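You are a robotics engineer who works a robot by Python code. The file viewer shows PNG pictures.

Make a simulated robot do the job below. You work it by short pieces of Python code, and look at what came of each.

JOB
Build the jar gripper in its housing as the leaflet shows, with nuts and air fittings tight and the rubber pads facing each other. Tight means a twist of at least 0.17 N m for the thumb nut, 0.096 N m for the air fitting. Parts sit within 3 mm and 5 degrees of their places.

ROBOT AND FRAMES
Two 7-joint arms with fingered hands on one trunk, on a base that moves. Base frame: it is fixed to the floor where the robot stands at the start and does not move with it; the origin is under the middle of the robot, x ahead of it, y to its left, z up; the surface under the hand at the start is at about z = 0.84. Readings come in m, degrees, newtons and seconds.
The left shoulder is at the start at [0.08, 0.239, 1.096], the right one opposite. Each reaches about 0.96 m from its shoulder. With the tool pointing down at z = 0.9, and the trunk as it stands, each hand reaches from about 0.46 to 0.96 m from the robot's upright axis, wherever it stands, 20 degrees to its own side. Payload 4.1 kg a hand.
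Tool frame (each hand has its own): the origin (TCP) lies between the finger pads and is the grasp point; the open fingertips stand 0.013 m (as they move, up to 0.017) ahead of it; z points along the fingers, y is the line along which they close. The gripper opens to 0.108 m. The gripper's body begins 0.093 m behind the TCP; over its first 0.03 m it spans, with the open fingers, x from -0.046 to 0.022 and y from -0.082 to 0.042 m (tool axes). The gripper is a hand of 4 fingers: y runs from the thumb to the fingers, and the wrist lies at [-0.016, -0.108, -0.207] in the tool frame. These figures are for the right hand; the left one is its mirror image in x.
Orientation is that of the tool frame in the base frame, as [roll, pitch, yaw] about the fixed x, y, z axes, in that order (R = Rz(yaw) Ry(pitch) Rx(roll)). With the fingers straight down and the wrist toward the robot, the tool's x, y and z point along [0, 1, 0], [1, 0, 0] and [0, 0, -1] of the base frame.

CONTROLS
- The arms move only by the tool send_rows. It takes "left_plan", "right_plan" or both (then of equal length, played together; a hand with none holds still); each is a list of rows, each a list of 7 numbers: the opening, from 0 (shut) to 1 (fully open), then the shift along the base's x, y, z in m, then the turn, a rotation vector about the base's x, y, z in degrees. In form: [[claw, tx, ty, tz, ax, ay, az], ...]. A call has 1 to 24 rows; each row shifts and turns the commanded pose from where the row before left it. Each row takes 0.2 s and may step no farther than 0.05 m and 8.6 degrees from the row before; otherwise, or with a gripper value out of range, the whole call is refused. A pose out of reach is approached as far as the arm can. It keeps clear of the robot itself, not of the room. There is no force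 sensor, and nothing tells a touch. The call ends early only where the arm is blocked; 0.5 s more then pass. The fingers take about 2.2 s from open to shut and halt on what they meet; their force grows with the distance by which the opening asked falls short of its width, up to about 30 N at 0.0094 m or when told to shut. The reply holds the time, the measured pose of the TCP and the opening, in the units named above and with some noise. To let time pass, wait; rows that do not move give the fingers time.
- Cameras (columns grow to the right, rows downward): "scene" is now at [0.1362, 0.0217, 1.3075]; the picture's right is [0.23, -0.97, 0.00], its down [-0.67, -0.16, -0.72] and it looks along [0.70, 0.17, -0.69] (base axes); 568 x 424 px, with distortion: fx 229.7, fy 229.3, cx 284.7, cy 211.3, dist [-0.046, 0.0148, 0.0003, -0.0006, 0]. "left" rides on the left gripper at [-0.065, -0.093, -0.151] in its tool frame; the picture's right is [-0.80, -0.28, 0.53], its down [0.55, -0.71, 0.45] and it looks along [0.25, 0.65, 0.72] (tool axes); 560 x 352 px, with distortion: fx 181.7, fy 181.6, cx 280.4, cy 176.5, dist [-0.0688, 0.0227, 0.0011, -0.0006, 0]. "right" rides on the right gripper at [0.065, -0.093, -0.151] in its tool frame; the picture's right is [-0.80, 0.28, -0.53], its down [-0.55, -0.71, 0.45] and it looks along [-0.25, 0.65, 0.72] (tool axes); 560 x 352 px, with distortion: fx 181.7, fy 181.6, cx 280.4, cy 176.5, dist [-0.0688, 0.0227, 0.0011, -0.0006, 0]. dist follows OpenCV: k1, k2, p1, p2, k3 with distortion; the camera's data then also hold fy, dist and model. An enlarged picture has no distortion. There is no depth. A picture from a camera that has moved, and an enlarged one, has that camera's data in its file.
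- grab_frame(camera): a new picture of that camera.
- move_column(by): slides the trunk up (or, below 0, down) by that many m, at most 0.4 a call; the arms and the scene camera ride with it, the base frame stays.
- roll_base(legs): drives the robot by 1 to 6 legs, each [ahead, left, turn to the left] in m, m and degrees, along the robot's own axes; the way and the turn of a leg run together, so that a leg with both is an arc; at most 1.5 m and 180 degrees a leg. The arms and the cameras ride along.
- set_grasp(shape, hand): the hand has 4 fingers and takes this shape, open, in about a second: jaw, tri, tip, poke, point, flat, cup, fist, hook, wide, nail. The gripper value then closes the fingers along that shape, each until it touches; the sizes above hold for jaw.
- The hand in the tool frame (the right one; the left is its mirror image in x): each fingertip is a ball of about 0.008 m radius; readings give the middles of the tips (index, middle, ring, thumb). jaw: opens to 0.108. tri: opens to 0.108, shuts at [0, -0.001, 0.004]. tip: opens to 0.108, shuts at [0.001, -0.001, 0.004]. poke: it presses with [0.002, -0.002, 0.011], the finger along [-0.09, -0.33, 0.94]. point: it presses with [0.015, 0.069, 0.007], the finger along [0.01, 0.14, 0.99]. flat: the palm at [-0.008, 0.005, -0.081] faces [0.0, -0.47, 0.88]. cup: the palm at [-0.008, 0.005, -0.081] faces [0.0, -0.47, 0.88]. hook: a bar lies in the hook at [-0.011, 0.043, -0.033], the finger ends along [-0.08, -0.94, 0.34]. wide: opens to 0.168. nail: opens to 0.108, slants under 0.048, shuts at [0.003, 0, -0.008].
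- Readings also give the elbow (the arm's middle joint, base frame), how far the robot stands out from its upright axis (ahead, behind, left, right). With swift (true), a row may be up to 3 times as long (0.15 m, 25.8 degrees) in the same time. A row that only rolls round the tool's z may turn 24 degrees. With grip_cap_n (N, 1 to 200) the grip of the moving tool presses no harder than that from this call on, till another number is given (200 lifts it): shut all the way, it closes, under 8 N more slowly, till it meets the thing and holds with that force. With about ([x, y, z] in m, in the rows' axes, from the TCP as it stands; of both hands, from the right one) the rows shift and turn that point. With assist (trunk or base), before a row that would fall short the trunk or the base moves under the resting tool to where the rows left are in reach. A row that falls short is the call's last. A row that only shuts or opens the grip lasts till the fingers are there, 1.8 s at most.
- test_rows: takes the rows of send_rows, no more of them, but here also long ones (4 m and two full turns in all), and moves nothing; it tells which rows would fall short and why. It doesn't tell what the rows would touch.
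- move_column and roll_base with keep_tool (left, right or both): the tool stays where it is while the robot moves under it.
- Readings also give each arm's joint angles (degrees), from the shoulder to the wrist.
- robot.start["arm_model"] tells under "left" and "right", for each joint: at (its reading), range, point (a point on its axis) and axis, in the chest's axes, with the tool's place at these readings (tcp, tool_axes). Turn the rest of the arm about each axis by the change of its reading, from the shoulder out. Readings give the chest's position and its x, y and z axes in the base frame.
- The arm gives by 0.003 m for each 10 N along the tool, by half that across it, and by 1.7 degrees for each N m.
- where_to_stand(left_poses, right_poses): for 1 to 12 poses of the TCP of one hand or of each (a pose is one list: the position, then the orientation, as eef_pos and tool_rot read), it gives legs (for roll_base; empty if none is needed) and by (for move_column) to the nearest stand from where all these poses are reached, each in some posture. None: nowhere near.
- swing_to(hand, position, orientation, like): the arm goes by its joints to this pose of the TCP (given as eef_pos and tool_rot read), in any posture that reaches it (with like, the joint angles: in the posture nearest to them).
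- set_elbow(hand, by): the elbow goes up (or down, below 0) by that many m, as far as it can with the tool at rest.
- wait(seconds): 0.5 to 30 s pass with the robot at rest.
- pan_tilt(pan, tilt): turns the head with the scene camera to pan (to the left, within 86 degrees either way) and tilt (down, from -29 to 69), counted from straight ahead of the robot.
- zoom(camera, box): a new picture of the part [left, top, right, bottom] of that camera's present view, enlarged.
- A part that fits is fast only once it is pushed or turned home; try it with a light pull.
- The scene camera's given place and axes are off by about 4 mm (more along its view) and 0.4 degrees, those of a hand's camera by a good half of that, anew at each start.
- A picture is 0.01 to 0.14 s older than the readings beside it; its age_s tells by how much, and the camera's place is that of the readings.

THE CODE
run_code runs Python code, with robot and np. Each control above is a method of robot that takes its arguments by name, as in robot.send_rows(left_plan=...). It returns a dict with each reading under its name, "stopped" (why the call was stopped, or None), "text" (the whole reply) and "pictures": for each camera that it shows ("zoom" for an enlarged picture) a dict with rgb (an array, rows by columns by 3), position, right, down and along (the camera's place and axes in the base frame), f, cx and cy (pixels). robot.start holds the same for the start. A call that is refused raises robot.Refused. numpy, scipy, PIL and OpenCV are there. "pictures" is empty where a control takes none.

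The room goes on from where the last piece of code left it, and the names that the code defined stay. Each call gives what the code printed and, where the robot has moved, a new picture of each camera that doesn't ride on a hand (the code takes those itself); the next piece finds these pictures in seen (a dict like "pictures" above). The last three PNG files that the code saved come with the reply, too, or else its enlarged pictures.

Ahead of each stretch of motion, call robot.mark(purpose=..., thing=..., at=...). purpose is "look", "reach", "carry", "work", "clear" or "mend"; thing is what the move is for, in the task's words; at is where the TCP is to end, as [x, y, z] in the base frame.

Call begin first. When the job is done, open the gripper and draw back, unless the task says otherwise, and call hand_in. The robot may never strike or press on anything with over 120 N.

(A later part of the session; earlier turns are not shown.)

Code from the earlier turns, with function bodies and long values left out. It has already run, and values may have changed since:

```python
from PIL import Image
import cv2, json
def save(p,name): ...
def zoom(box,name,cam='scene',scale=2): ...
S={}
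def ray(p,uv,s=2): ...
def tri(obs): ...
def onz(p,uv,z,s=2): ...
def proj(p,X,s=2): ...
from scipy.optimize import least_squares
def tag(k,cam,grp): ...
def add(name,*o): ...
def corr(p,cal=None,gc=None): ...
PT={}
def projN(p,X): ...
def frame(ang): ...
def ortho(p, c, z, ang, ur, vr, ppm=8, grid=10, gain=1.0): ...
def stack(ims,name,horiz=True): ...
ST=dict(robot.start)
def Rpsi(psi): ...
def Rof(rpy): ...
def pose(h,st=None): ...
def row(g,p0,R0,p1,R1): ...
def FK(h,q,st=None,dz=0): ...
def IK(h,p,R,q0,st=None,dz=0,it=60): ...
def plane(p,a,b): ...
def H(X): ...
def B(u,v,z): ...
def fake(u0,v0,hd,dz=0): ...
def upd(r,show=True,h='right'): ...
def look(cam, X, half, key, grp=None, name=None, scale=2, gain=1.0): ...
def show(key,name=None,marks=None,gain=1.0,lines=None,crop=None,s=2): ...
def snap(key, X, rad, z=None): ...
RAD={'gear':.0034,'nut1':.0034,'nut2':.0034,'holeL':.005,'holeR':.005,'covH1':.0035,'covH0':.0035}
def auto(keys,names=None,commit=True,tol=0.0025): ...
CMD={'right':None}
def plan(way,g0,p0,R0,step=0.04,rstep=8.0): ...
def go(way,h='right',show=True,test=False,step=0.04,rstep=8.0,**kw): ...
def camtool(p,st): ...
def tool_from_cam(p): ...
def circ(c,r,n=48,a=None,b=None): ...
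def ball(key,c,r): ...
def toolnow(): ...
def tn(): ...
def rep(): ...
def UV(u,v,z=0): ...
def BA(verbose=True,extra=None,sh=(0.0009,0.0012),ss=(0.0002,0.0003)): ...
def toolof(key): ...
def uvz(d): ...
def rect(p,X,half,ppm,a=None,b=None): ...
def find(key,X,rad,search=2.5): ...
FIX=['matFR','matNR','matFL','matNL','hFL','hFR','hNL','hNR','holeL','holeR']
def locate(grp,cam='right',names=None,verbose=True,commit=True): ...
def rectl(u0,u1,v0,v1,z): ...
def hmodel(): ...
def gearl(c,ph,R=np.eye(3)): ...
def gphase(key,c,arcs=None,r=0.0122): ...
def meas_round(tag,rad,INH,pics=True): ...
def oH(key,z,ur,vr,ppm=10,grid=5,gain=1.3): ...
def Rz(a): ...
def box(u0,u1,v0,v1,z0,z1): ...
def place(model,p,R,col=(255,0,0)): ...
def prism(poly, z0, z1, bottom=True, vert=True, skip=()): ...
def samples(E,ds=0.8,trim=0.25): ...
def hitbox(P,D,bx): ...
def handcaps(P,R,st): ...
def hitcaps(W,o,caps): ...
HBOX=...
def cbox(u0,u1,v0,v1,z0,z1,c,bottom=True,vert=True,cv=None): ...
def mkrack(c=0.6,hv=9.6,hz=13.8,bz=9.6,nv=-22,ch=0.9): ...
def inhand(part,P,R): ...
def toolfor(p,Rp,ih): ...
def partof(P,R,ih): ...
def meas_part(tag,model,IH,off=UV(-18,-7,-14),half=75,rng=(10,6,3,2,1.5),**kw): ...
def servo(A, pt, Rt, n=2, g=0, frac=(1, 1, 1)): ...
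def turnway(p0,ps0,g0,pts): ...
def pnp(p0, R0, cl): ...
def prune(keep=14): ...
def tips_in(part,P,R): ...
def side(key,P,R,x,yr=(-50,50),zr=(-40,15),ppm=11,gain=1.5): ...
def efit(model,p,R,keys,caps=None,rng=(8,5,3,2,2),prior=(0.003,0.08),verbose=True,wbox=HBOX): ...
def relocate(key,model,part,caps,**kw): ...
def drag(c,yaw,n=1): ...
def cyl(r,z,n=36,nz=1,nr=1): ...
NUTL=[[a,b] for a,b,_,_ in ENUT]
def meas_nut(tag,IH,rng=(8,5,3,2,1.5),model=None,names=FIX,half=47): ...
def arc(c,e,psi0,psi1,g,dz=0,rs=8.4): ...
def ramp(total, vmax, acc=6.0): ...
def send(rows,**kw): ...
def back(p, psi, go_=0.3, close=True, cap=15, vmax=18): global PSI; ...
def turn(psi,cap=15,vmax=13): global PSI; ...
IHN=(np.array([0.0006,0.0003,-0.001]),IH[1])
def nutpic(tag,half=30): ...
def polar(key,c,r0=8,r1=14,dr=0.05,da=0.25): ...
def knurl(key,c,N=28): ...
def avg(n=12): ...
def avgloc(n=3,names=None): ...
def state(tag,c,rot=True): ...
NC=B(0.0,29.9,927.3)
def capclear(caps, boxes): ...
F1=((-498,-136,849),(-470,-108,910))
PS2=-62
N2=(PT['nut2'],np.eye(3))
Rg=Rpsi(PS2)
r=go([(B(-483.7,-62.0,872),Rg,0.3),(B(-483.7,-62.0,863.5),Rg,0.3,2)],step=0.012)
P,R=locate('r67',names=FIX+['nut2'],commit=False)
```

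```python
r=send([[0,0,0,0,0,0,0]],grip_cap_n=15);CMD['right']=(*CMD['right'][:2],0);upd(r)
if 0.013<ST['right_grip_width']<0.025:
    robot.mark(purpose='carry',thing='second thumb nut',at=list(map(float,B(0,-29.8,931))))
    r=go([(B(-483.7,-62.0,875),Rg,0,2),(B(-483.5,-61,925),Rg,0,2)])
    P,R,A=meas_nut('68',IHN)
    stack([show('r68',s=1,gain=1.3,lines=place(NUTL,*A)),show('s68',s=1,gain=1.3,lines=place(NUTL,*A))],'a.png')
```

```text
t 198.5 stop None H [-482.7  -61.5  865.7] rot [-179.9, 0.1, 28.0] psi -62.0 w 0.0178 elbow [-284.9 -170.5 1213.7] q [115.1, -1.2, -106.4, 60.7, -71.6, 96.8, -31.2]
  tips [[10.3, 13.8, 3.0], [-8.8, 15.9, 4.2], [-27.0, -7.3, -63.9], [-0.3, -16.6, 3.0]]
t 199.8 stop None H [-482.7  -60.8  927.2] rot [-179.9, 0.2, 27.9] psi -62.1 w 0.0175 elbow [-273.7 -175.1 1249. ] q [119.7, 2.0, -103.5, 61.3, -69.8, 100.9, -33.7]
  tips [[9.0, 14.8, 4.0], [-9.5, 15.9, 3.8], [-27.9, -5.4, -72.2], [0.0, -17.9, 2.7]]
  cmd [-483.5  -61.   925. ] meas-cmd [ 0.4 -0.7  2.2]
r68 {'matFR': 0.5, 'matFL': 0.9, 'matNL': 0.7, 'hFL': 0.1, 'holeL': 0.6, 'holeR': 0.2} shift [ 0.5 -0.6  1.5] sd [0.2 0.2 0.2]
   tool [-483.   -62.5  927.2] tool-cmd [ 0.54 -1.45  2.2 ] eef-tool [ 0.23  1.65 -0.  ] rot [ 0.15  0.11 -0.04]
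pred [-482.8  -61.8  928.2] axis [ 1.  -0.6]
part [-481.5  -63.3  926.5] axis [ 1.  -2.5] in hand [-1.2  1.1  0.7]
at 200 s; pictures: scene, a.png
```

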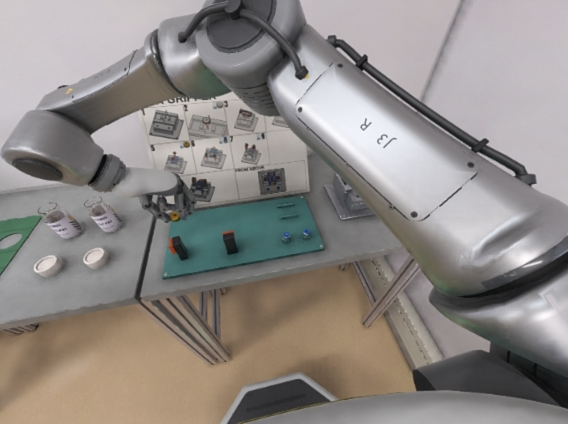

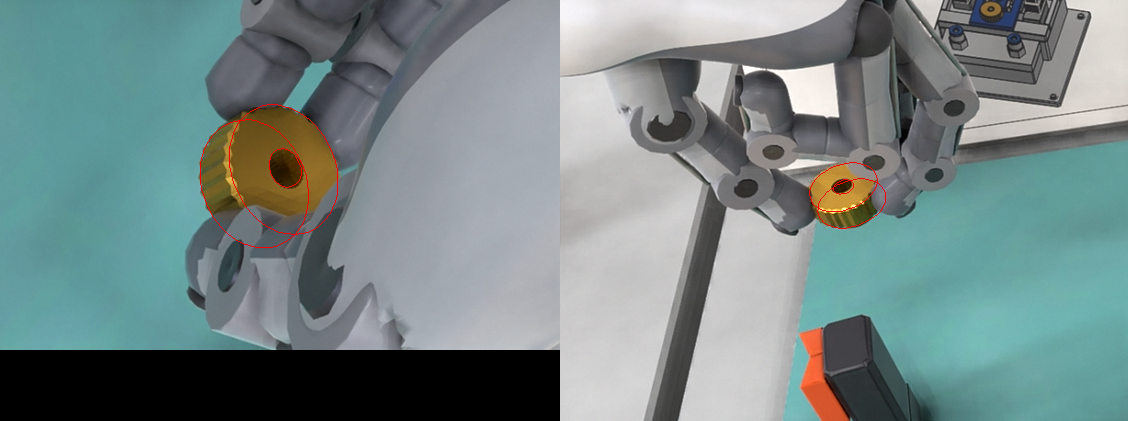

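```python
IH=inhand(A,P,R)
r=go([(B(-465,-61,955),Rpsi(-60),0),(B(-420,-60,968),Rpsi(-53),0),(B(-60,-35,970),Rpsi(6),0),(B(-15,-30,962),Rpsi(10),0),(B(-2.5,-29.5,948),Rpsi(10),0,2)],step=0.045);PSI=10
P,R,A=meas_nut('69',IH)
SNp=B(0,-29.8,927.5)
stack([show('r69',s=1,gain=1.3,lines=place(NUTL,*A),marks=[SNp]),show('s69',s=1,gain=1.3,lines=place(NUTL,*A),marks=[SNp])],'a.png')
```

```text
t 204.3 stop None H [ -0.3 -28.6 949.6] rot [-180.0, 0.0, 99.6] psi 9.6 w 0.0161 elbow [ 231.5 -365.8 1267.7] q [113.8, 90.2, -114.3, 116.5, -103.0, 49.6, -122.6]
  tips [[10.2, 13.2, 3.6], [-9.8, 15.2, 3.7], [-27.9, -5.4, -72.2], [-1.4, -17.2, 2.6]]
  cmd [ -2.5 -29.5 948. ] meas-cmd [ 1.3 -1.9  1.6]
r69 {'matFR': 0.9, 'hFL': 0.6, 'hNL': 0.8, 'hNR': 0.2, 'holeL': 0.2, 'holeR': 0.5} shift [ 0.6 -0.5  0.4] sd [0.2 0.2 0.2]
   tool [  0.2 -29.1 950.1] tool-cmd [2.7  0.45 2.1 ] eef-tool [-0.53  0.44 -0.5 ] rot [ 0.08  0.23 -0.37]
pred [  1.5 -28.  949.4] axis [2.8 0.2]
part [  0.7 -28.6 949.6] axis [2.8 0.2] in hand [-0.5  0.5  0.5]
at 204 s; pictures: scene, a.png
```

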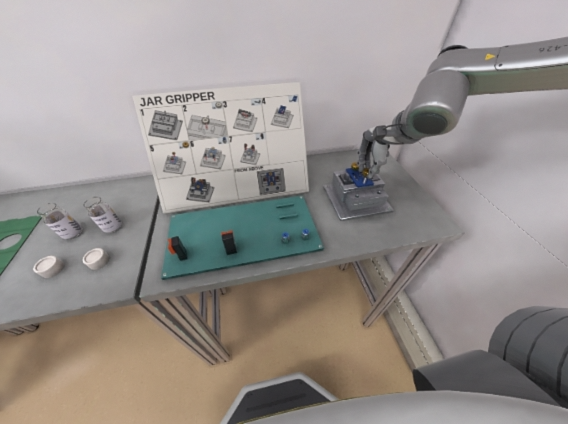

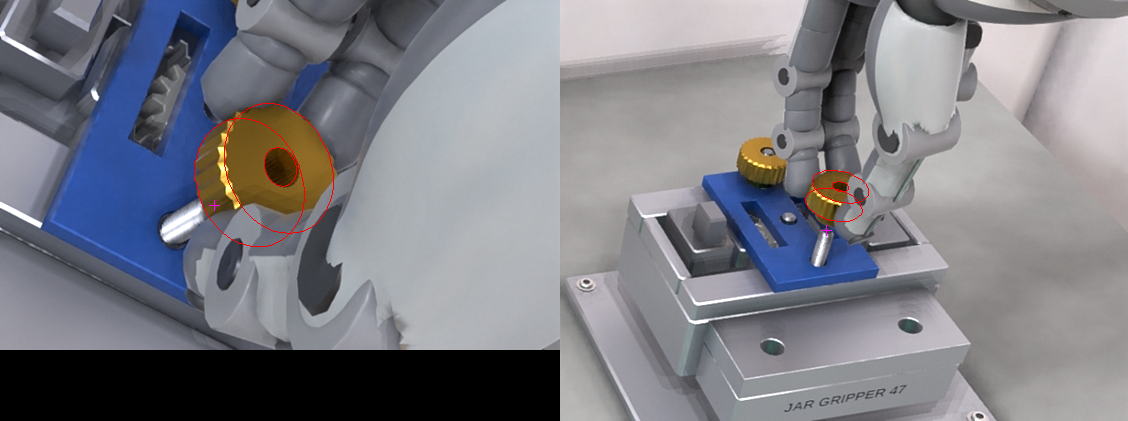

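```python
Rg=Rpsi(10)
r=go([(B(-2.8,-30.8,944),Rg,0,1),(B(-2.8,-30.8,937.5),Rg,0,3)])
P,R,A=meas_nut('70',IH)
stack([show('r70',s=1,gain=1.3,lines=place(NUTL,*A)),show('s70',s=1,gain=1.3,lines=place(NUTL,*A))],'a.png')
```

```text
t 205.6 stop None H [ -1.5 -30.1 939.2] rot [-180.0, 0.0, 99.6] psi 9.6 w 0.0161 elbow [ 226.9 -363.3 1271.5] q [114.0, 89.4, -116.1, 117.3, -105.0, 48.4, -120.3]
  tips [[10.2, 13.2, 3.6], [-9.8, 15.2, 3.7], [-27.9, -5.4, -72.2], [0.2, -17.1, 3.7]]
  cmd [ -2.8 -30.8 937.5] meas-cmd [ 1.  -1.1  1.7]
r70 {'matFR': 0.5, 'hFL': 0.6, 'hNL': 1.0, 'hNR': 0.4, 'holeL': 0.2, 'holeR': 0.7} shift [-0.7 -0.1 -1. ] sd [0.2 0.2 0.2]
   tool [ -1.3 -30.7 939.1] tool-cmd [1.46 0.07 1.61] eef-tool [-0.13  0.62  0.09] rot [ 0.1   0.21 -0.37]
pred [ -0.1 -29.7 938.4] axis [2.8 0.2]
part [ -0.9 -30.2 938.8] axis [ 2.5 -0.2] in hand [-0.4  0.5  0.3]
at 206 s; pictures: scene, a.png
```

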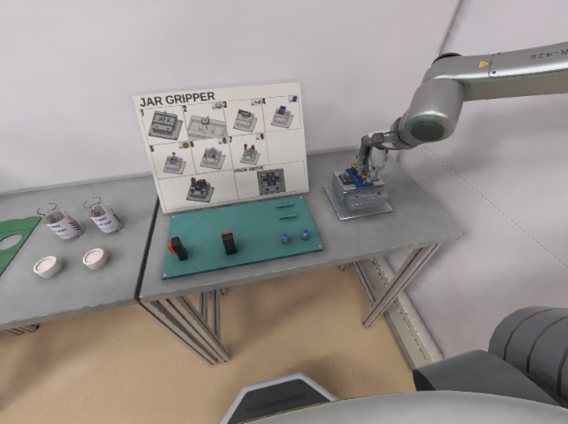

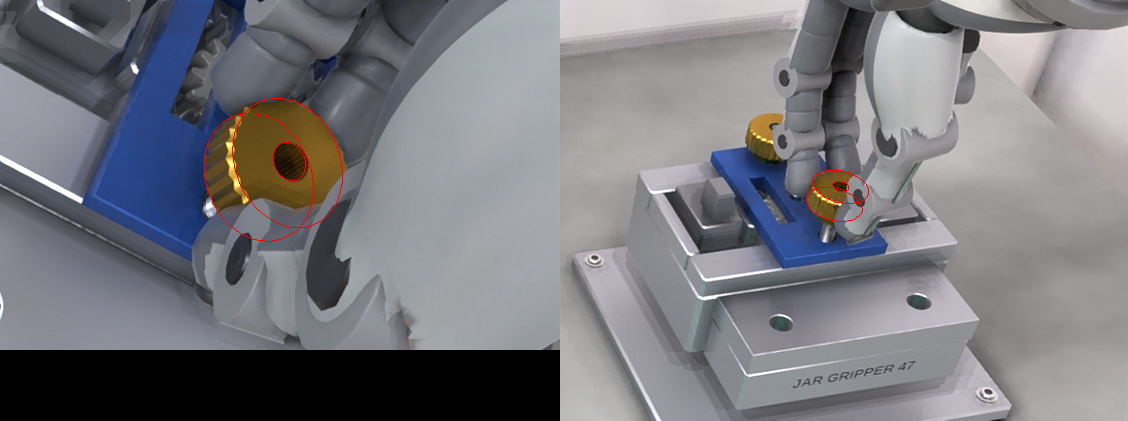

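```python
r=go([(B(-2.0,-30.4,928.3),Rg,0,4)])
P,R,A=meas_nut('71',IH)
if A[0][2]<0.9325:
    robot.mark(purpose='work',thing='second thumb nut',at=list(map(float,B(0,-29.9,927))))
    turn(-260,cap=15,vmax=12)
    P,R,A=meas_nut('72',IH)
    stack([show('r72',s=1,gain=1.3,lines=place(NUTL,*A)),show('s72',s=1,gain=1.3,lines=place(NUTL,*A))],'a.png')
```

```text
t 206.9 stop None H [ -0.6 -29.4 931.4] rot [179.9, 0.0, 99.7] psi 9.7 w 0.0164 elbow [ 226.2 -362.9 1271.3] q [113.1, 89.2, -116.2, 117.4, -106.3, 47.7, -119.4]
  tips [[9.2, 14.1, 4.4], [-9.8, 15.2, 3.7], [-27.9, -5.4, -72.2], [-0.3, -16.8, 3.1]]
  cmd [ -2.  -30.4 928.3] meas-cmd [ 1.3 -1.2  3.1]
r71 {'matFR': 0.1, 'hFL': 1.0, 'hNL': 0.8, 'hNR': 0.4, 'holeL': 1.2, 'holeR': 0.7} shift [-0.   0.1  0.5] sd [0.2 0.2 0.1]
   tool [ -0.4 -30.8 931.5] tool-cmd [ 1.59 -0.39  3.21] eef-tool [-0.2   1.42 -0.11] rot [ 0.06  0.03 -0.32]
pred [  0.9 -29.7 930.8] axis [2.8 0. ]
part [ -0.2 -29.9 931.5] axis [ 2.6 -0.4] in hand [-0.2  0.9 -0. ]
t 212.2 stop None H [ -0.6 -31.6 931. ] rot [-179.9, -0.3, -170.5] psi 99.5 w 0.0164 elbow [ 224.1 -324.1 1234.8] q [101.4, 84.0, -120.6, 93.5, -26.8, 57.3, 88.4]
  tips [[10.0, 12.6, 4.0], [-10.1, 14.4, 3.1], [-27.9, -5.4, -72.2], [-2.1, -18.2, 3.1]]
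r72 {'matNR': 0.3, 'matFL': 0.1, 'hFR': 1.6, 'hNL': 0.6, 'hNR': 1.0, 'holeL': 0.4, 'holeR': 1.7} shift [ 0.3  0.3 -0.2] sd [0.2 0.2 0.1]
   tool [ -0.3 -30.  930.7] tool-cmd [1.69 0.37 2.43] eef-tool [-0.27 -1.6   0.27] rot [-0.07  0.33 -0.37]
pred [ -1.4 -28.8 930. ] axis [0. 3.]
part [  0.  -30.1 930.9] axis [-0.3  1.9] in hand [ 0.1 -0.4 -0.2]
at 212 s; pictures: scene, a.png
```

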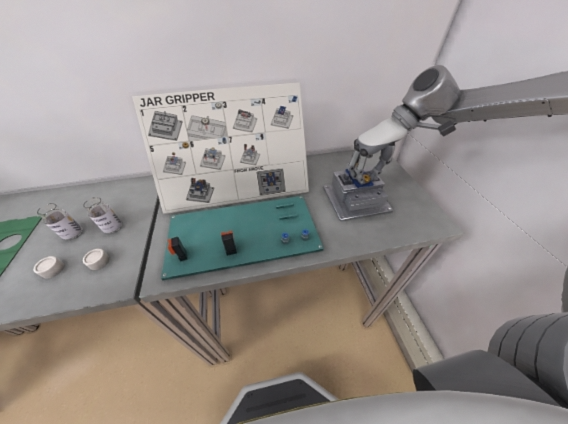

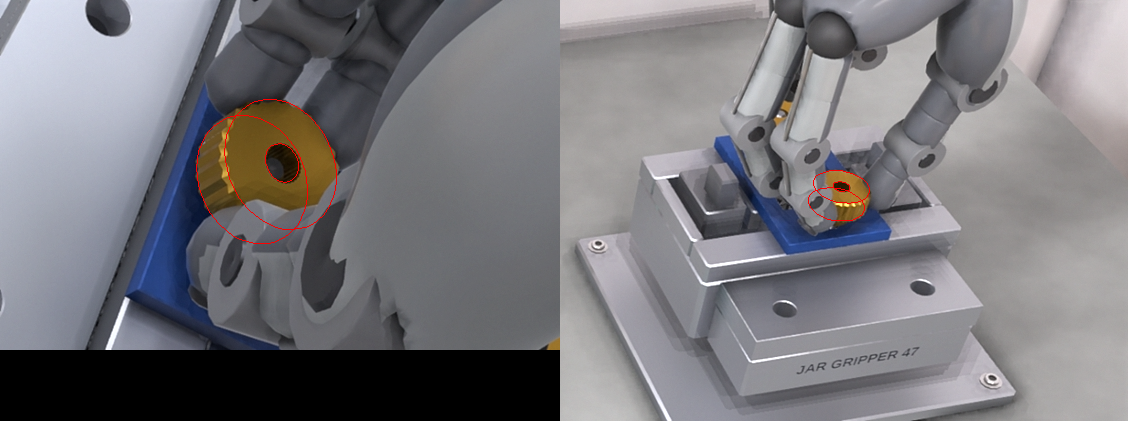

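```python
stO={'right_fingertips':np.array([[9.2,23.7,3.9],[-10,23.7,3.5],[-27.1,-6.7,-59.6],[-2.2,-24.7,2.7]])/1000}
OBST=[((-11,18,911),(11,42,927.5)),((35,-7,908),(44,7,923)),((-43,-7,908),(-35,7,923))]
cl=np.array([capclear(handcaps(B(0,-29.9,927),Rpsi(ps),stO),OBST) for ps in range(10,-261,-10)]);print(cl.min(0))
IHN=inhand(A,P,R)
if cl.min()>3:
    for i,z in enumerate((928.0,927.3)):
        back(B(-1.7,-29.6,z),10,go_=0.29)
        turn(-260)
        P,R,A=meas_nut('7%d'%(3+i),IHN)
    stack([show('r74',s=1,gain=1.3,lines=place(NUTL,*A)),show('s74',s=1,gain=1.3,lines=place(NUTL,*A))],'a.png')
```

```text
[6.  3.9 4.8]
t 218.2 stop None H [ -1.  -29.8 930.3] rot [-180.0, 0.1, 100.0] psi 10.0 w 0.0171 elbow [ 228.2 -356.7 1268. ] q [111.7, 89.2, -114.8, 117.4, -106.6, 47.9, -119.7]
  tips [[10.0, 14.3, 5.2], [-10.4, 17.1, 5.9], [-26.7, -7.7, -59.9], [-1.5, -19.6, 3.4]]
t 223.5 stop None H [  0.1 -30.4 928.5] rot [-179.9, 0.1, -170.0] psi 100.0 w 0.0167 elbow [ 223.9 -322.6 1241. ] q [101.9, 83.9, -121.4, 93.5, -26.6, 57.0, 87.6]
  tips [[9.8, 13.0, 4.6], [-9.6, 13.3, 3.9], [-26.7, -3.3, -71.4], [-0.9, -19.8, 2.9]]
r73 {'matNR': 0.4, 'matFL': 0.3, 'matNL': 0.2, 'hFR': 0.6, 'hNL': 0.5, 'hNR': 1.3, 'holeL': 0.2, 'holeR': 1.9} shift [ 0.3 -0.2 -1.2] sd [0.2 0.1 0.1]
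   tool [ -0.2 -29.2 929.3] tool-cmd [1.49 0.42 1.29] eef-tool [ 0.29 -1.26 -0.79] rot [-0.18  0.01  0.01]
pred [  0.2 -29.3 929.5] axis [-0.5  1.6]
part [  0. -30. 930.] axis [-0.8  1.2] in hand [ 0.8 -0.3 -0.7]
t 229.8 stop None H [  0.3 -30.3 929. ] rot [-179.9, 0.3, 99.9] psi 9.9 w 0.0168 elbow [ 228.1 -356.4 1261.1] q [110.9, 89.3, -113.8, 117.3, -106.5, 48.4, -120.1]
  tips [[9.4, 14.6, 4.3], [-10.2, 14.1, 4.1], [-26.4, -8.5, -65.1], [-1.3, -18.1, 3.1]]
t 234.9 stop None H [  0.3 -30.3 929.5] rot [-179.8, -0.3, -170.0] psi 100.0 w 0.0169 elbow [ 222.2 -317.9 1236. ] q [101.4, 83.8, -120.5, 93.1, -26.8, 57.7, 88.1]
  tips [[10.3, 13.9, 4.1], [-10.2, 14.1, 4.1], [-27.0, -3.8, -70.3], [0.7, -18.2, 2.9]]
r74 {'matNR': 0.3, 'matFL': 0.2, 'matNL': 0.4, 'hFR': 1.4, 'hNL': 0.6, 'hNR': 1.0, 'holeL': 0.2, 'holeR': 1.9} shift [-0.  -0.  -0.2] sd [0.2 0.1 0.1]
   tool [  0.4 -29.4 929.2] tool-cmd [2.06 0.17 1.9 ] eef-tool [-0.04 -0.86  0.3 ] rot [-0.18  0.29  0.  ]
pred [  0.7 -29.5 929.4] axis [-0.4  1.8]
part [  0.1 -30.1 929.4] axis [-0.6  1.5] in hand [ 0.7  0.2 -0.2]
at 235 s; pictures: scene, a.png
```

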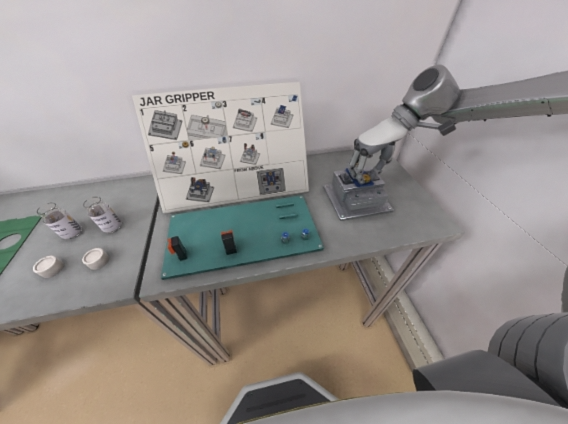

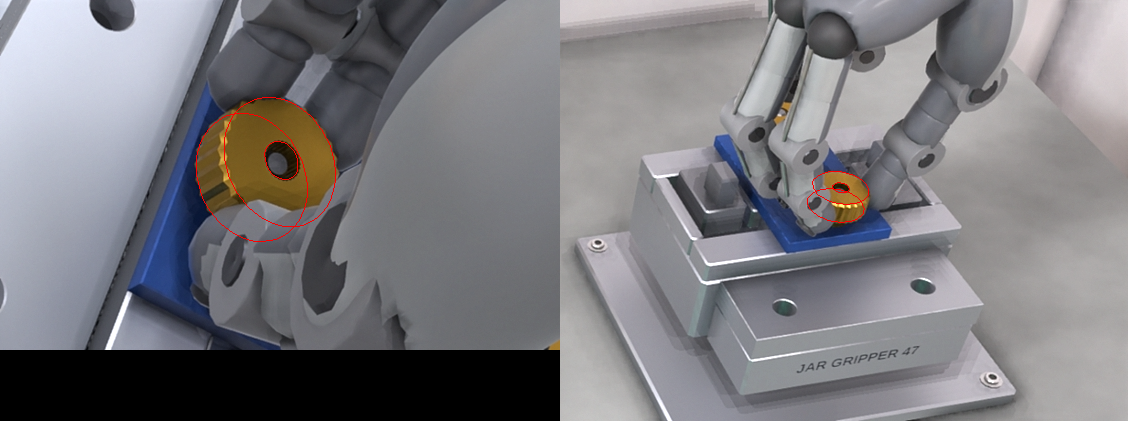

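```python
for i,z in enumerate((926.6,926.0)):
    back(B(-1.7,-29.7,z),10,go_=0.29)
    turn(-260)
    P,R,A=meas_nut('7%d'%(5+i),IHN)
def depth(key,c):
    # stud top below nut top (mm), from the offset between the stud's face and the bore's rim
    u,v,z=H(c);im=np.array(oH(key,z,(u-6,u+6),(v-6,v+6),ppm=30,grid=500,gain=1.0)).astype(np.float32)
    g=cv2.GaussianBlur(im,(0,0),1.5);an=np.radians(np.arange(0,360,4))
    def fit(c0,r0,ch,sg,w):
        c=np.array(c0,float)
        for it in range(4):
            rr=np.arange(r0-w,r0+w,0.5);X=(c[0]+rr[None]*np.cos(an)[:,None]).astype(np.float32);Y=(c[1]+rr[None]*np.sin(an)[:,None]).astype(np.float32)
            p=cv2.remap(ch,X,Y,cv2.INTER_LINEAR);d=sg*(p[:,6:]-p[:,:-6]);r=rr[3:-3][d.argmax(1)]
            s=least_squares(lambda x:x[0]*np.cos(an)+x[1]*np.sin(an)+x[2]-r,[0,0,r0],loss='cauchy',f_scale=1.5);c+=s.x[:2];w=max(8,w*0.7)
        return c,s.x[2]
    ch,rh=fit((180,180),108,np.ascontiguousarray(g[...,0]-g[...,2]),1,25)
    m=(g[...,2]>0.8*g[...,2][130:230,130:230].max())&(np.hypot(*(np.mgrid[:g.shape[0],:g.shape[1]]-180))<100);yy,xx=np.nonzero(m)
    cs,rs=fit((xx.mean(),yy.mean()),60,np.ascontiguousarray(g[...,2]),-1,20)
    d=uvz(corr(S[key])['position']-c);k=d[:2]/d[2];o=(cs-ch)/30*[1,-1]
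    return round(float(o@k/(k@k)),2),round(float(np.cross(k,o)/np.linalg.norm(k)),2),round(rh/30,2),round(rs/30,2)
for k,z in (('r56',929.6),('r57',928.7),('r58',928.0),('r59',928.0),('r60',927.6),('r61',927.3),('r62',927.3),('r63',927.3),('r65',927.3)):print(k,depth(k,B(0,29.9,z)))
for k,z in (('r74',929.4),('r75',928.7),('r76',928.0)):print(k,depth(k,B(0,-30,z)))
print(knurl('r76',A[0]))
stack([show('r76',s=1,gain=1.3,lines=place(NUTL,*A)),show('s76',s=1,gain=1.3,lines=place(NUTL,*A))],'a.png')
```

```text
t 241.5 stop None H [  1.3 -30.4 927.7] rot [-180.0, 0.2, 99.7] psi 9.7 w 0.0179 elbow [ 229.4 -359.8 1259.3] q [110.5, 89.4, -113.3, 117.5, -106.8, 48.6, -119.7]
  tips [[9.2, 15.5, 4.1], [-9.7, 15.9, 4.2], [-27.1, -7.1, -65.5], [0.7, -18.2, 2.9]]
t 246.6 stop None H [  0.6 -29.2 927.7] rot [-179.9, -0.1, -170.3] psi 99.7 w 0.0165 elbow [ 222.4 -322.6 1233.5] q [100.4, 84.1, -119.2, 93.1, -27.5, 57.7, 88.8]
  tips [[9.5, 14.8, 4.5], [-10.0, 13.9, 3.7], [-27.3, -5.1, -71.2], [-0.5, -17.6, 2.9]]
r75 {'matNR': 0.5, 'matFL': 0.2, 'matNL': 0.4, 'hFR': 0.9, 'hNL': 0.7, 'hNR': 1.1, 'holeL': 0.2, 'holeR': 1.6} shift [ 0.7 -0.1  0.3] sd [0.2 0.1 0.1]
   tool [  0.6 -28.9 928. ] tool-cmd [2.34 0.82 1.41] eef-tool [-0.08 -0.33 -0.31] rot [-0.17  0.32 -0.34]
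pred [  1.  -29.  928.2] axis [-0.4  1.9]
part [  0.  -29.9 928.5] axis [-0.1  1.2] in hand [ 1.1  0.6 -0.5]
t 253.0 stop None H [ -0.1 -30.  927.9] rot [-179.9, 0.1, 99.9] psi 9.9 w 0.0192 elbow [ 230.7 -359.2 1263.4] q [109.9, 89.5, -112.6, 117.5, -106.9, 48.9, -119.7]
  tips [[9.3, 14.8, 4.1], [-9.4, 15.2, 3.3], [-26.2, -7.4, -63.7], [-0.3, -18.8, 2.8]]
t 258.1 stop None H [ -0.2 -31.  928. ] rot [180.0, 0.1, -170.3] psi 99.7 w 0.0175 elbow [ 221.4 -321.2 1231.2] q [99.4, 84.5, -117.6, 93.3, -28.3, 57.6, 89.2]
  tips [[10.2, 13.6, 3.9], [-10.0, 15.6, 3.7], [-26.3, -3.8, -71.1], [0.6, -16.9, 3.6]]
r76 {'matNR': 0.7, 'matFL': 0.8, 'matNL': 0.6, 'hFR': 1.1, 'hNL': 0.5, 'hNR': 1.1, 'holeL': 0.2, 'holeR': 1.5} shift [ 0.   0.9 -0. ] sd [0.2 0.1 0.1]
   tool [  0.7 -29.4 928. ] tool-cmd [2.41 0.29 2.01] eef-tool [-0.94 -1.58 -0.01] rot [-0.08 -0.06 -0.33]
pred [  1.1 -29.5 928.2] axis [-0.4  1.5]
part [  0.1 -30.1 928. ] axis [-0.4  1. ] in hand [0.7 0.6 0. ]
r56 (1.72, 0.02, np.float64(3.54), np.float64(1.98))
r57 (0.99, 0.02, np.float64(3.56), np.float64(1.99))
r58 (0.21, 0.02, np.float64(3.54), np.float64(2.0))
r59 (0.18, 0.02, np.float64(3.54), np.float64(2.0))
r60 (-0.17, -0.01, np.float64(3.57), np.float64(2.01))
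r61 (-0.27, 0.02, np.float64(3.57), np.float64(2.0))
r62 (-0.16, 0.01, np.float64(3.56), np.float64(2.01))
r63 (2.4, -0.91, np.float64(3.56), np.float64(1.88))
r65 (-0.13, -0.0, np.float64(3.55), np.float64(2.01))
r74 (1.69, 0.03, np.float64(3.51), np.float64(1.98))
r75 (0.95, 0.02, np.float64(3.51), np.float64(2.0))
r76 (0.19, 0.01, np.float64(3.51), np.float64(2.01))
(0.082, 5.7, 0.44)
at 258 s; pictures: scene, a.png
```

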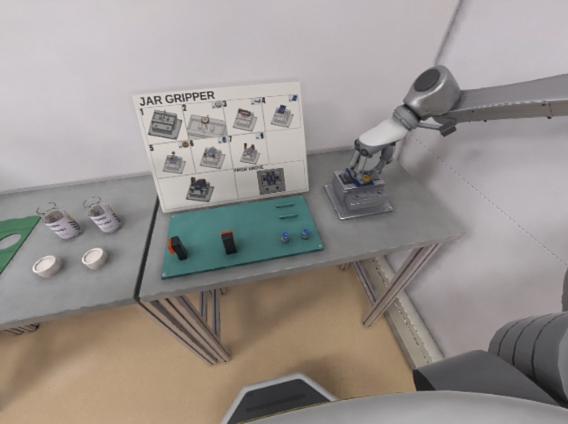

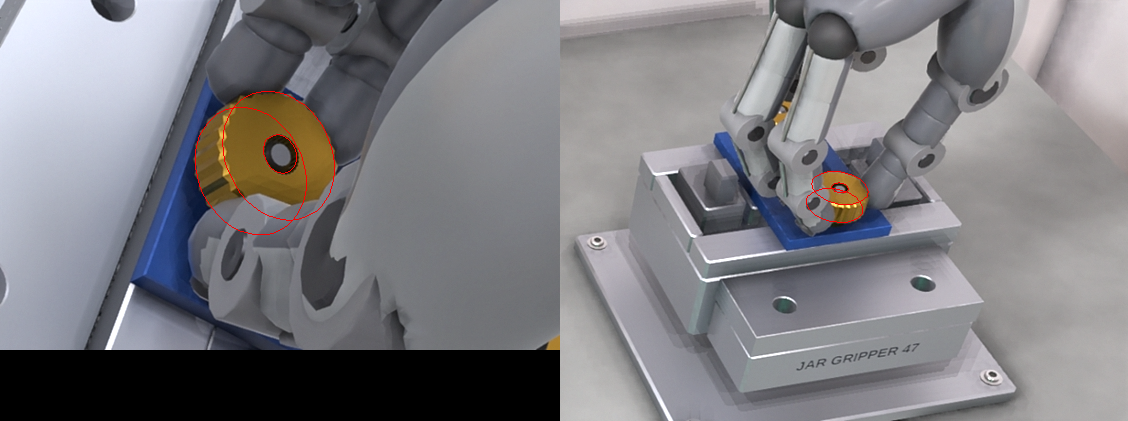

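```python
back(B(-1.8,-29.8,925.2),10,go_=0.29,cap=30)
NC2=B(0.0,-30.0,927.3)
turn(-150,cap=30,vmax=11)
P,R=state('77',NC2);print(depth('r77',NC2))
look('scene',NC2,35,'s77')
stack([show('r77',s=1,gain=1.3),show('s77',s=1,gain=1.3)],'a.png')
```

```text
t 264.3 stop None H [ -0.4 -29.9 927.3] rot [179.8, 0.1, 100.0] psi 10.0 w 0.0193 elbow [ 231.5 -359.2 1263. ] q [109.5, 89.5, -112.5, 117.5, -107.3, 48.5, -119.6]
  tips [[9.1, 13.8, 3.7], [-10.0, 15.6, 3.7], [-26.5, -8.3, -59.3], [-0.8, -19.6, 3.1]]
t 268.0 stop None H [ -0.6 -30.2 926.8] rot [180.0, 0.1, -59.9] psi -149.9 w 0.0144 elbow [ 121.1 -204.3 1235.3] q [101.7, 61.0, -113.2, 77.6, -57.6, 105.6, 7.6]
  tips [[9.9, 13.6, 3.7], [-11.2, 13.1, 3.4], [-27.0, -4.1, -70.3], [-1.1, -17.3, 1.7]]
r77 {'matNR': 0.2, 'hFL': 0.3, 'hFR': 0.3, 'hNR': 1.4, 'holeR': 1.3} shift [-0.8  0.4 -0.9] sd [0.2 0.2 0.1]
   tool [ -1.1 -29.7 926.5] tool-cmd [0.7  0.06 1.32] eef-tool [ 0.53 -0.46  0.28] rot [-0.02  0.12  0.08]
knurl (0.061, 7.3, 0.34) reading rot [0.09 0.05 0.1 ]
(-0.22, -0.02, np.float64(3.51), np.float64(2.02))
at 268 s; pictures: scene, a.png
```

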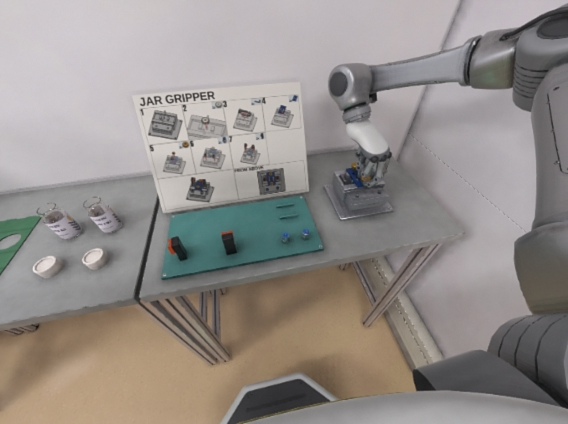

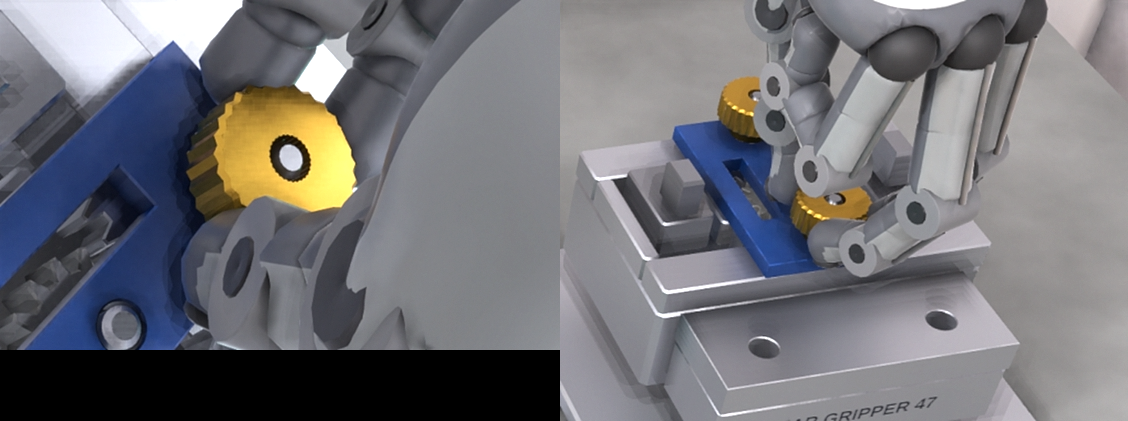

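```python
turn(-170,cap=30,vmax=5)
P,R=state('78',NC2);print(depth('r78',NC2))
look('scene',NC2,35,'s78')
stack([show('r78',s=1,gain=1.3),show('s78',s=1,gain=1.3)],'a.png')
Image.fromarray(np.clip(np.vstack([polar('r77',NC2),polar('r78',NC2)])*1.3,0,255).astype(np.uint8)).save('b.png')
```

```text
t 269.3 stop None H [ -0.7 -30.4 926.9] rot [179.8, 0.0, -79.8] psi -169.8 w 0.0144 elbow [ 133.5 -209.  1224. ] q [99.3, 63.0, -112.8, 74.7, -48.8, 103.6, 22.0]
  tips [[10.5, 11.8, 3.7], [-9.9, 13.1, 4.1], [-27.0, -4.1, -70.3], [-1.1, -17.3, 1.7]]
r78 {'matFR': 0.9, 'hFL': 0.4, 'hFR': 0.7, 'hNR': 1.4, 'holeR': 0.5} shift [-0.1 -0.3 -0.1] sd [0.2 0.2 0.1]
   tool [ -1.3 -29.5 926.6] tool-cmd [0.49 0.29 1.38] eef-tool [ 0.6  -0.86  0.32] rot [-0.16  0.12  0.28]
knurl (0.074, 4.9, 0.62) reading rot [-0.04  0.2   0.2 ]
(-0.24, -0.02, np.float64(3.54), np.float64(2.01))
at 269 s; pictures: scene, a.png, b.png
```

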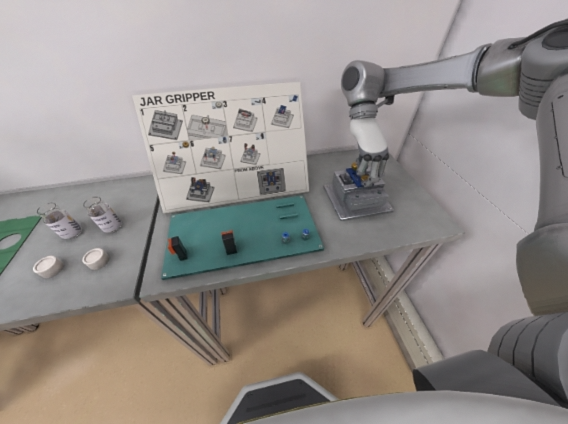

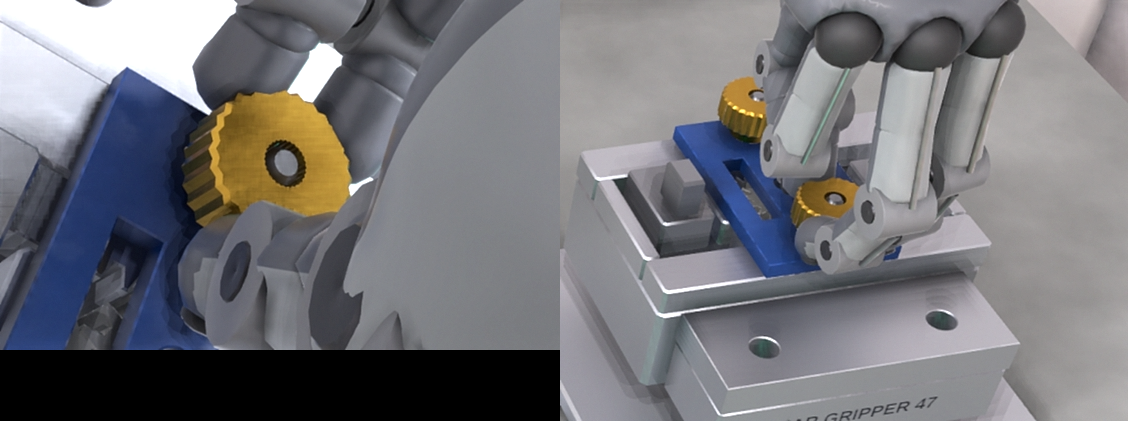

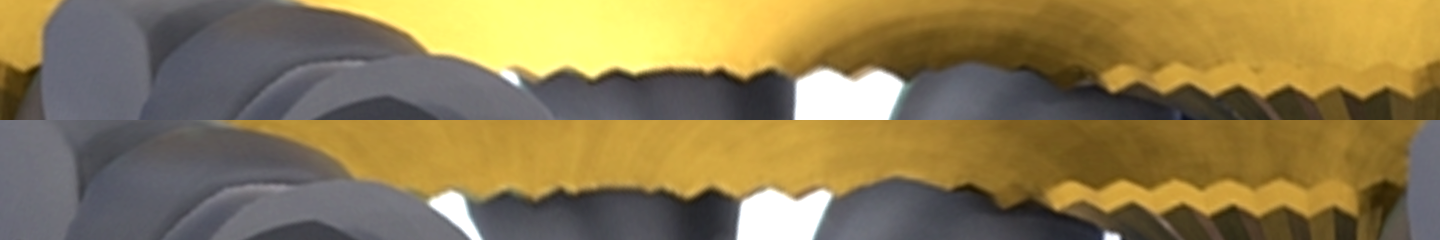

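```python
turn(-189,cap=30,vmax=5)
P,R=state('79',NC2);print(depth('r79',NC2))
look('scene',NC2,35,'s79')
stack([show('r79',s=1,gain=1.3),show('s79',s=1,gain=1.3)],'a.png')
Image.fromarray(np.clip(np.vstack([polar('r77',NC2),polar('r78',NC2),polar('r79',NC2)])*1.3,0,255).astype(np.uint8)).save('b.png')
```

```text
t 270.6 stop None H [ -0.1 -29.9 927.5] rot [179.8, 0.0, -98.5] psi 171.5 w 0.0145 elbow [ 149.5 -222.9 1223.7] q [97.9, 65.9, -113.6, 74.6, -40.8, 98.2, 35.6]
  tips [[9.0, 13.0, 3.0], [-8.5, 14.1, 3.7], [-27.0, -4.1, -70.3], [-1.1, -17.3, 1.7]]
r79 {'matFR': 0.7, 'hFL': 0.2, 'hFR': 1.1, 'hNR': 0.9, 'holeR': 0.7} shift [-1.  -0.6  0.2] sd [0.2 0.2 0.2]
   tool [ -0.4 -29.8 926.4] tool-cmd [1.41 0.   1.25] eef-tool [ 0.29 -0.09  1.05] rot [-0.07  0.09  0.52]
knurl (0.082, 3.3, 0.48) reading rot [0.03 0.2  0.5 ]
(-0.27, -0.03, np.float64(3.48), np.float64(2.03))
at 271 s; pictures: scene, a.png, b.png
```

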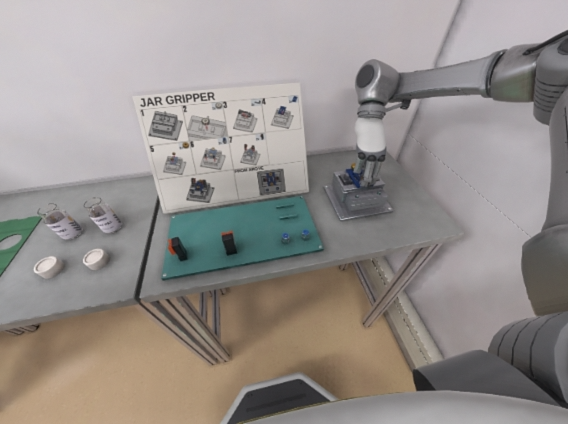

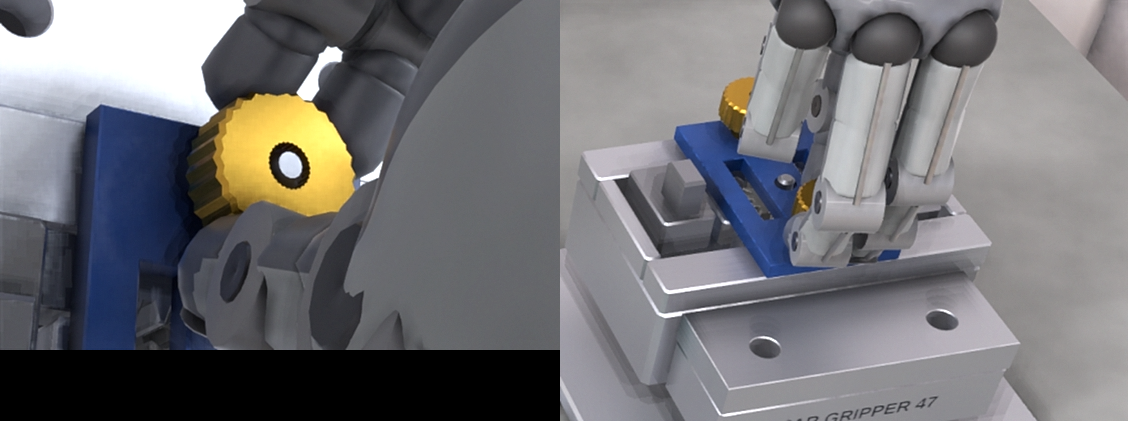

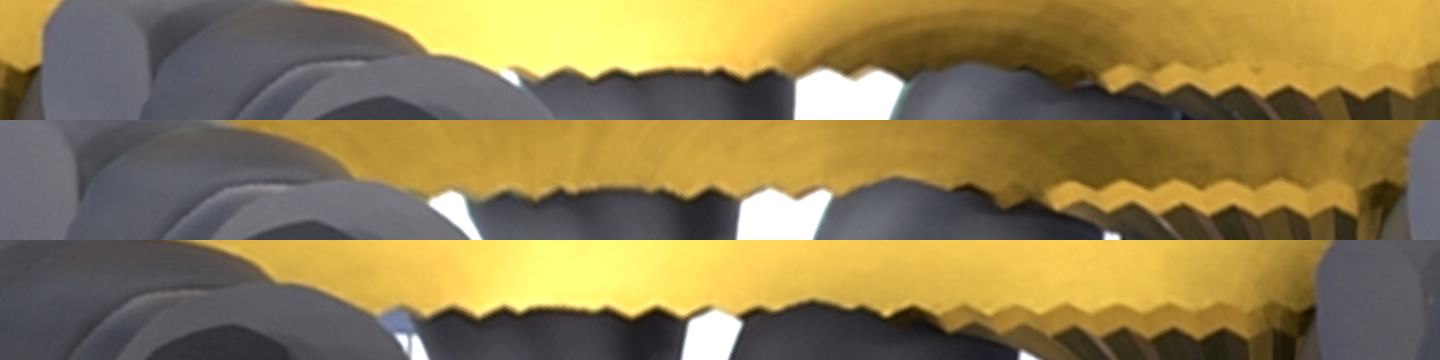

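```python
turn(-201,cap=30,vmax=5)
P,R=state('80',NC2);print(depth('r80',NC2))
robot.mark(purpose='clear',thing='second thumb nut',at=list(map(float,B(-1.8,-29.8,960))))
r=send([[0.29,0,0,0,0,0,0]]);CMD['right']=(*CMD['right'][:2],0.29);upd(r)
P,R=state('81',NC2);print(depth('r81',NC2))
look('scene',B(-215,-130,862),30,'s81');locate('s81','scene',names=FIX,commit=False,verbose=False)
stack([show('r80',s=1,gain=1.3),show('r81',s=1,gain=1.3)],'a.png');show('s81','b.png',gain=1.3)
```

```text
t 271.7 stop None H [ -0.2 -29.9 927.6] rot [180.0, 0.1, -110.3] psi 159.7 w 0.0143 elbow [ 165.5 -234.6 1220.1] q [97.0, 68.5, -113.3, 76.0, -36.9, 93.5, 44.5]
  tips [[9.4, 14.4, 3.5], [-8.5, 14.1, 3.7], [-27.0, -4.1, -70.3], [0.3, -17.1, 1.7]]
r80 {'matFR': 0.3, 'hFR': 0.5, 'hNR': 0.6, 'holeR': 0.7} shift [ 0.3  0.  -0. ] sd [0.2 0.2 0.2]
   tool [ -0.4 -29.6 926.5] tool-cmd [1.38 0.18 1.26] eef-tool [ 0.23 -0.25  1.14] rot [ 0.07 -0.05  0.64]
knurl (0.079, 9.1, 0.45) reading rot [ 0.09 -0.04  0.7 ]
(-0.29, -0.0, np.float64(3.46), np.float64(2.03))
t 273.2 stop None H [ -0.7 -30.1 926.6] rot [180.0, 0.2, -111.0] psi 159.0 w 0.0324 elbow [ 165.8 -235.1 1218.8] q [97.0, 68.7, -113.3, 76.2, -36.7, 93.2, 45.0]
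  tips [[9.2, 22.8, 4.1], [-9.5, 23.0, 4.2], [-26.5, -7.1, -61.3], [-2.2, -23.4, 3.0]]
r81 {'matFR': 0.2, 'hFR': 0.3, 'hNR': 1.1, 'holeR': 0.5} shift [-0.1  0.3  0.1] sd [0.2 0.2 0.2]
   tool [ -1.3 -29.5 926.7] tool-cmd [0.5  0.31 1.5 ] eef-tool [ 0.65 -0.58 -0.1 ] rot [ 0.09 -0.1   0.02]
knurl (0.099, 10.5, 0.81) reading rot [ 0.19 -0.07  0.  ]
(-0.11, 0.0, np.float64(3.47), np.float64(2.03))
at 273 s; pictures: scene, a.png, b.png
```

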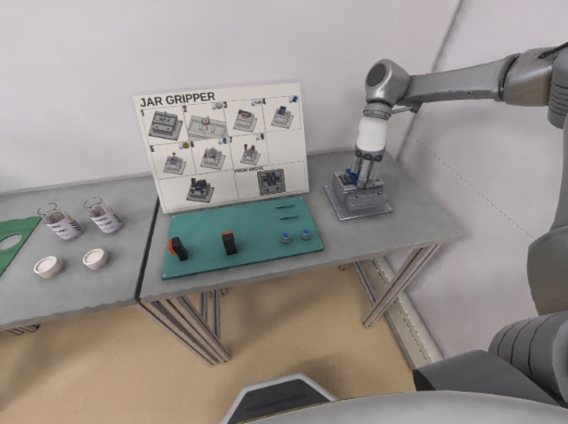

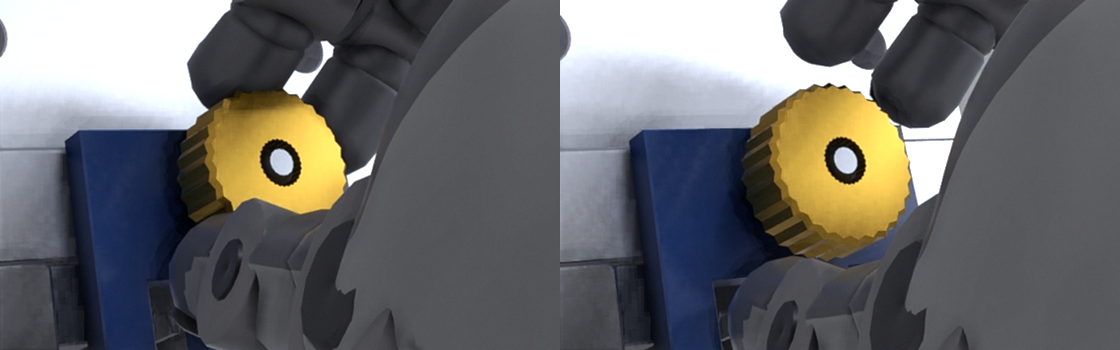

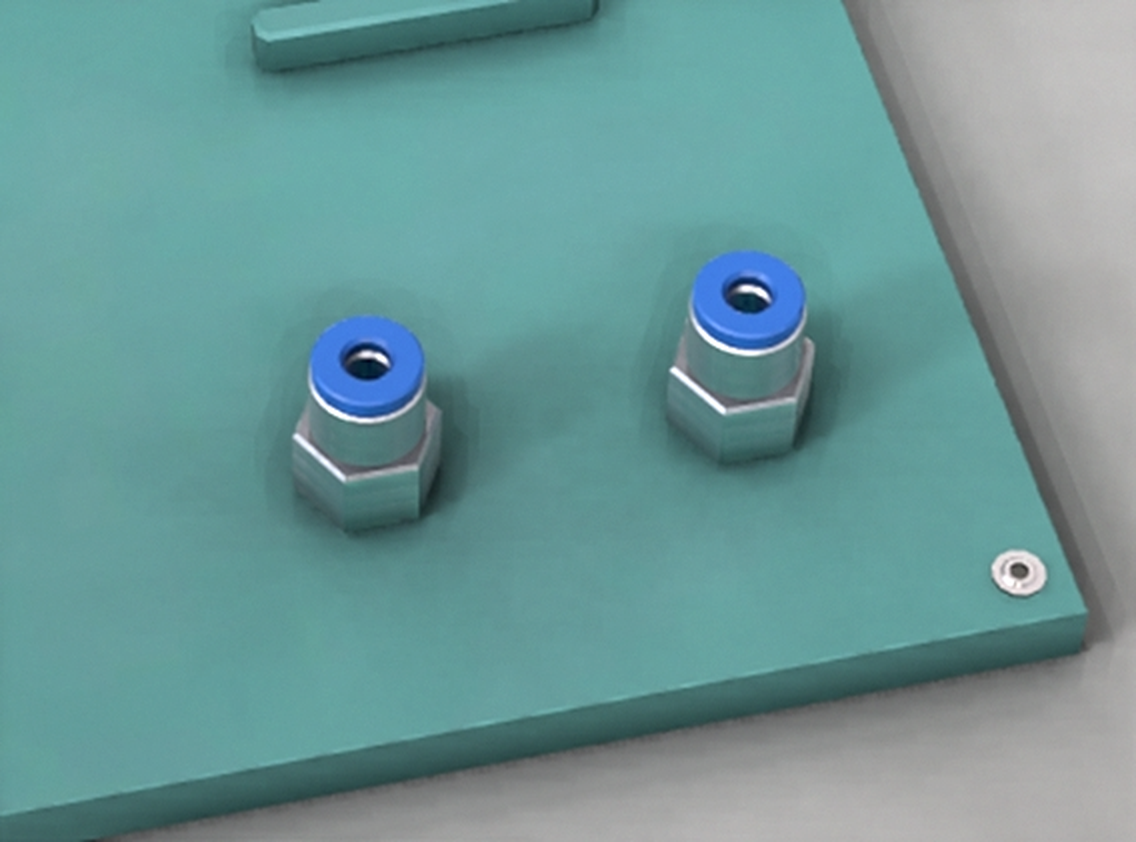

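```python
print(HBOX)
print(H(PT['fitL']),H(PT['fitR']),RAD)
def caplines(key,caps,n=3):
    q=corr(S[key]);L=[]
    for a,b,r in caps:
        for t in np.linspace(0,1,n):
            c=a+(b-a)*t;d=c-q['position'];d/=np.linalg.norm(d);e1=np.cross(d,[0,0,1]);e1/=np.linalg.norm(e1);e2=np.cross(d,e1)
            L.append([c+r*(np.cos(x)*e1+np.sin(x)*e2) for x in np.linspace(0,2*np.pi,33)])
    return L
ims=[]
for t in ('58','76','60'):
    P_,R_=toolof('r'+t+'_f');ims.append(show('s'+t,s=3,gain=1.3,lines=caplines('s'+t,handcaps(P_,R_,S['s'+t]['st']),2),crop=(500,150,1200,850)))
stack(ims,'a.png')
```

```text
[(-60, 60, 22.4, 40, 850, 905.2), (-60, 60, -40, -22.4, 850, 905.2), (-60, -54, -23, 23, 850, 905.2), (54, 60, -23, 23, 850, 905.2), (16, 26, -10, 10, 890, 905.2), (-26, -16, -10, 10, 890, 905.2), (-3, 3, -33, -27, 900, 927), (-3, 3, 27, 33, 900, 927), (-3, 3, -3, 3, 900, 913), (-11, 11, -11, 11, 890, 904.8)]
[-240.1 -129.9  873.5] [-190.3 -129.9  873.5] {'gear': 0.0034, 'nut1': 0.0034, 'nut2': 0.0034, 'holeL': 0.005, 'holeR': 0.005, 'covH1': 0.0035, 'covH0': 0.0035, 'matFR': 0.0012, 'matNR': 0.0012, 'matFL': 0.0012, 'matNL': 0.0012, 'hFL': 0.0017, 'hNL': 0.0017, 'hNR': 0.0017, 'hFR': 0.0017}
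at 273 s; pictures: none, as the robot has not moved
```

```python
import os;print(os.getcwd(),os.path.getsize('a.png'))
stack(ims[:2],'b.png');ims[2].save('c.png')
```

```text
/workdir/runs/start0 1292179
at 273 s; pictures: b.png, c.png
```

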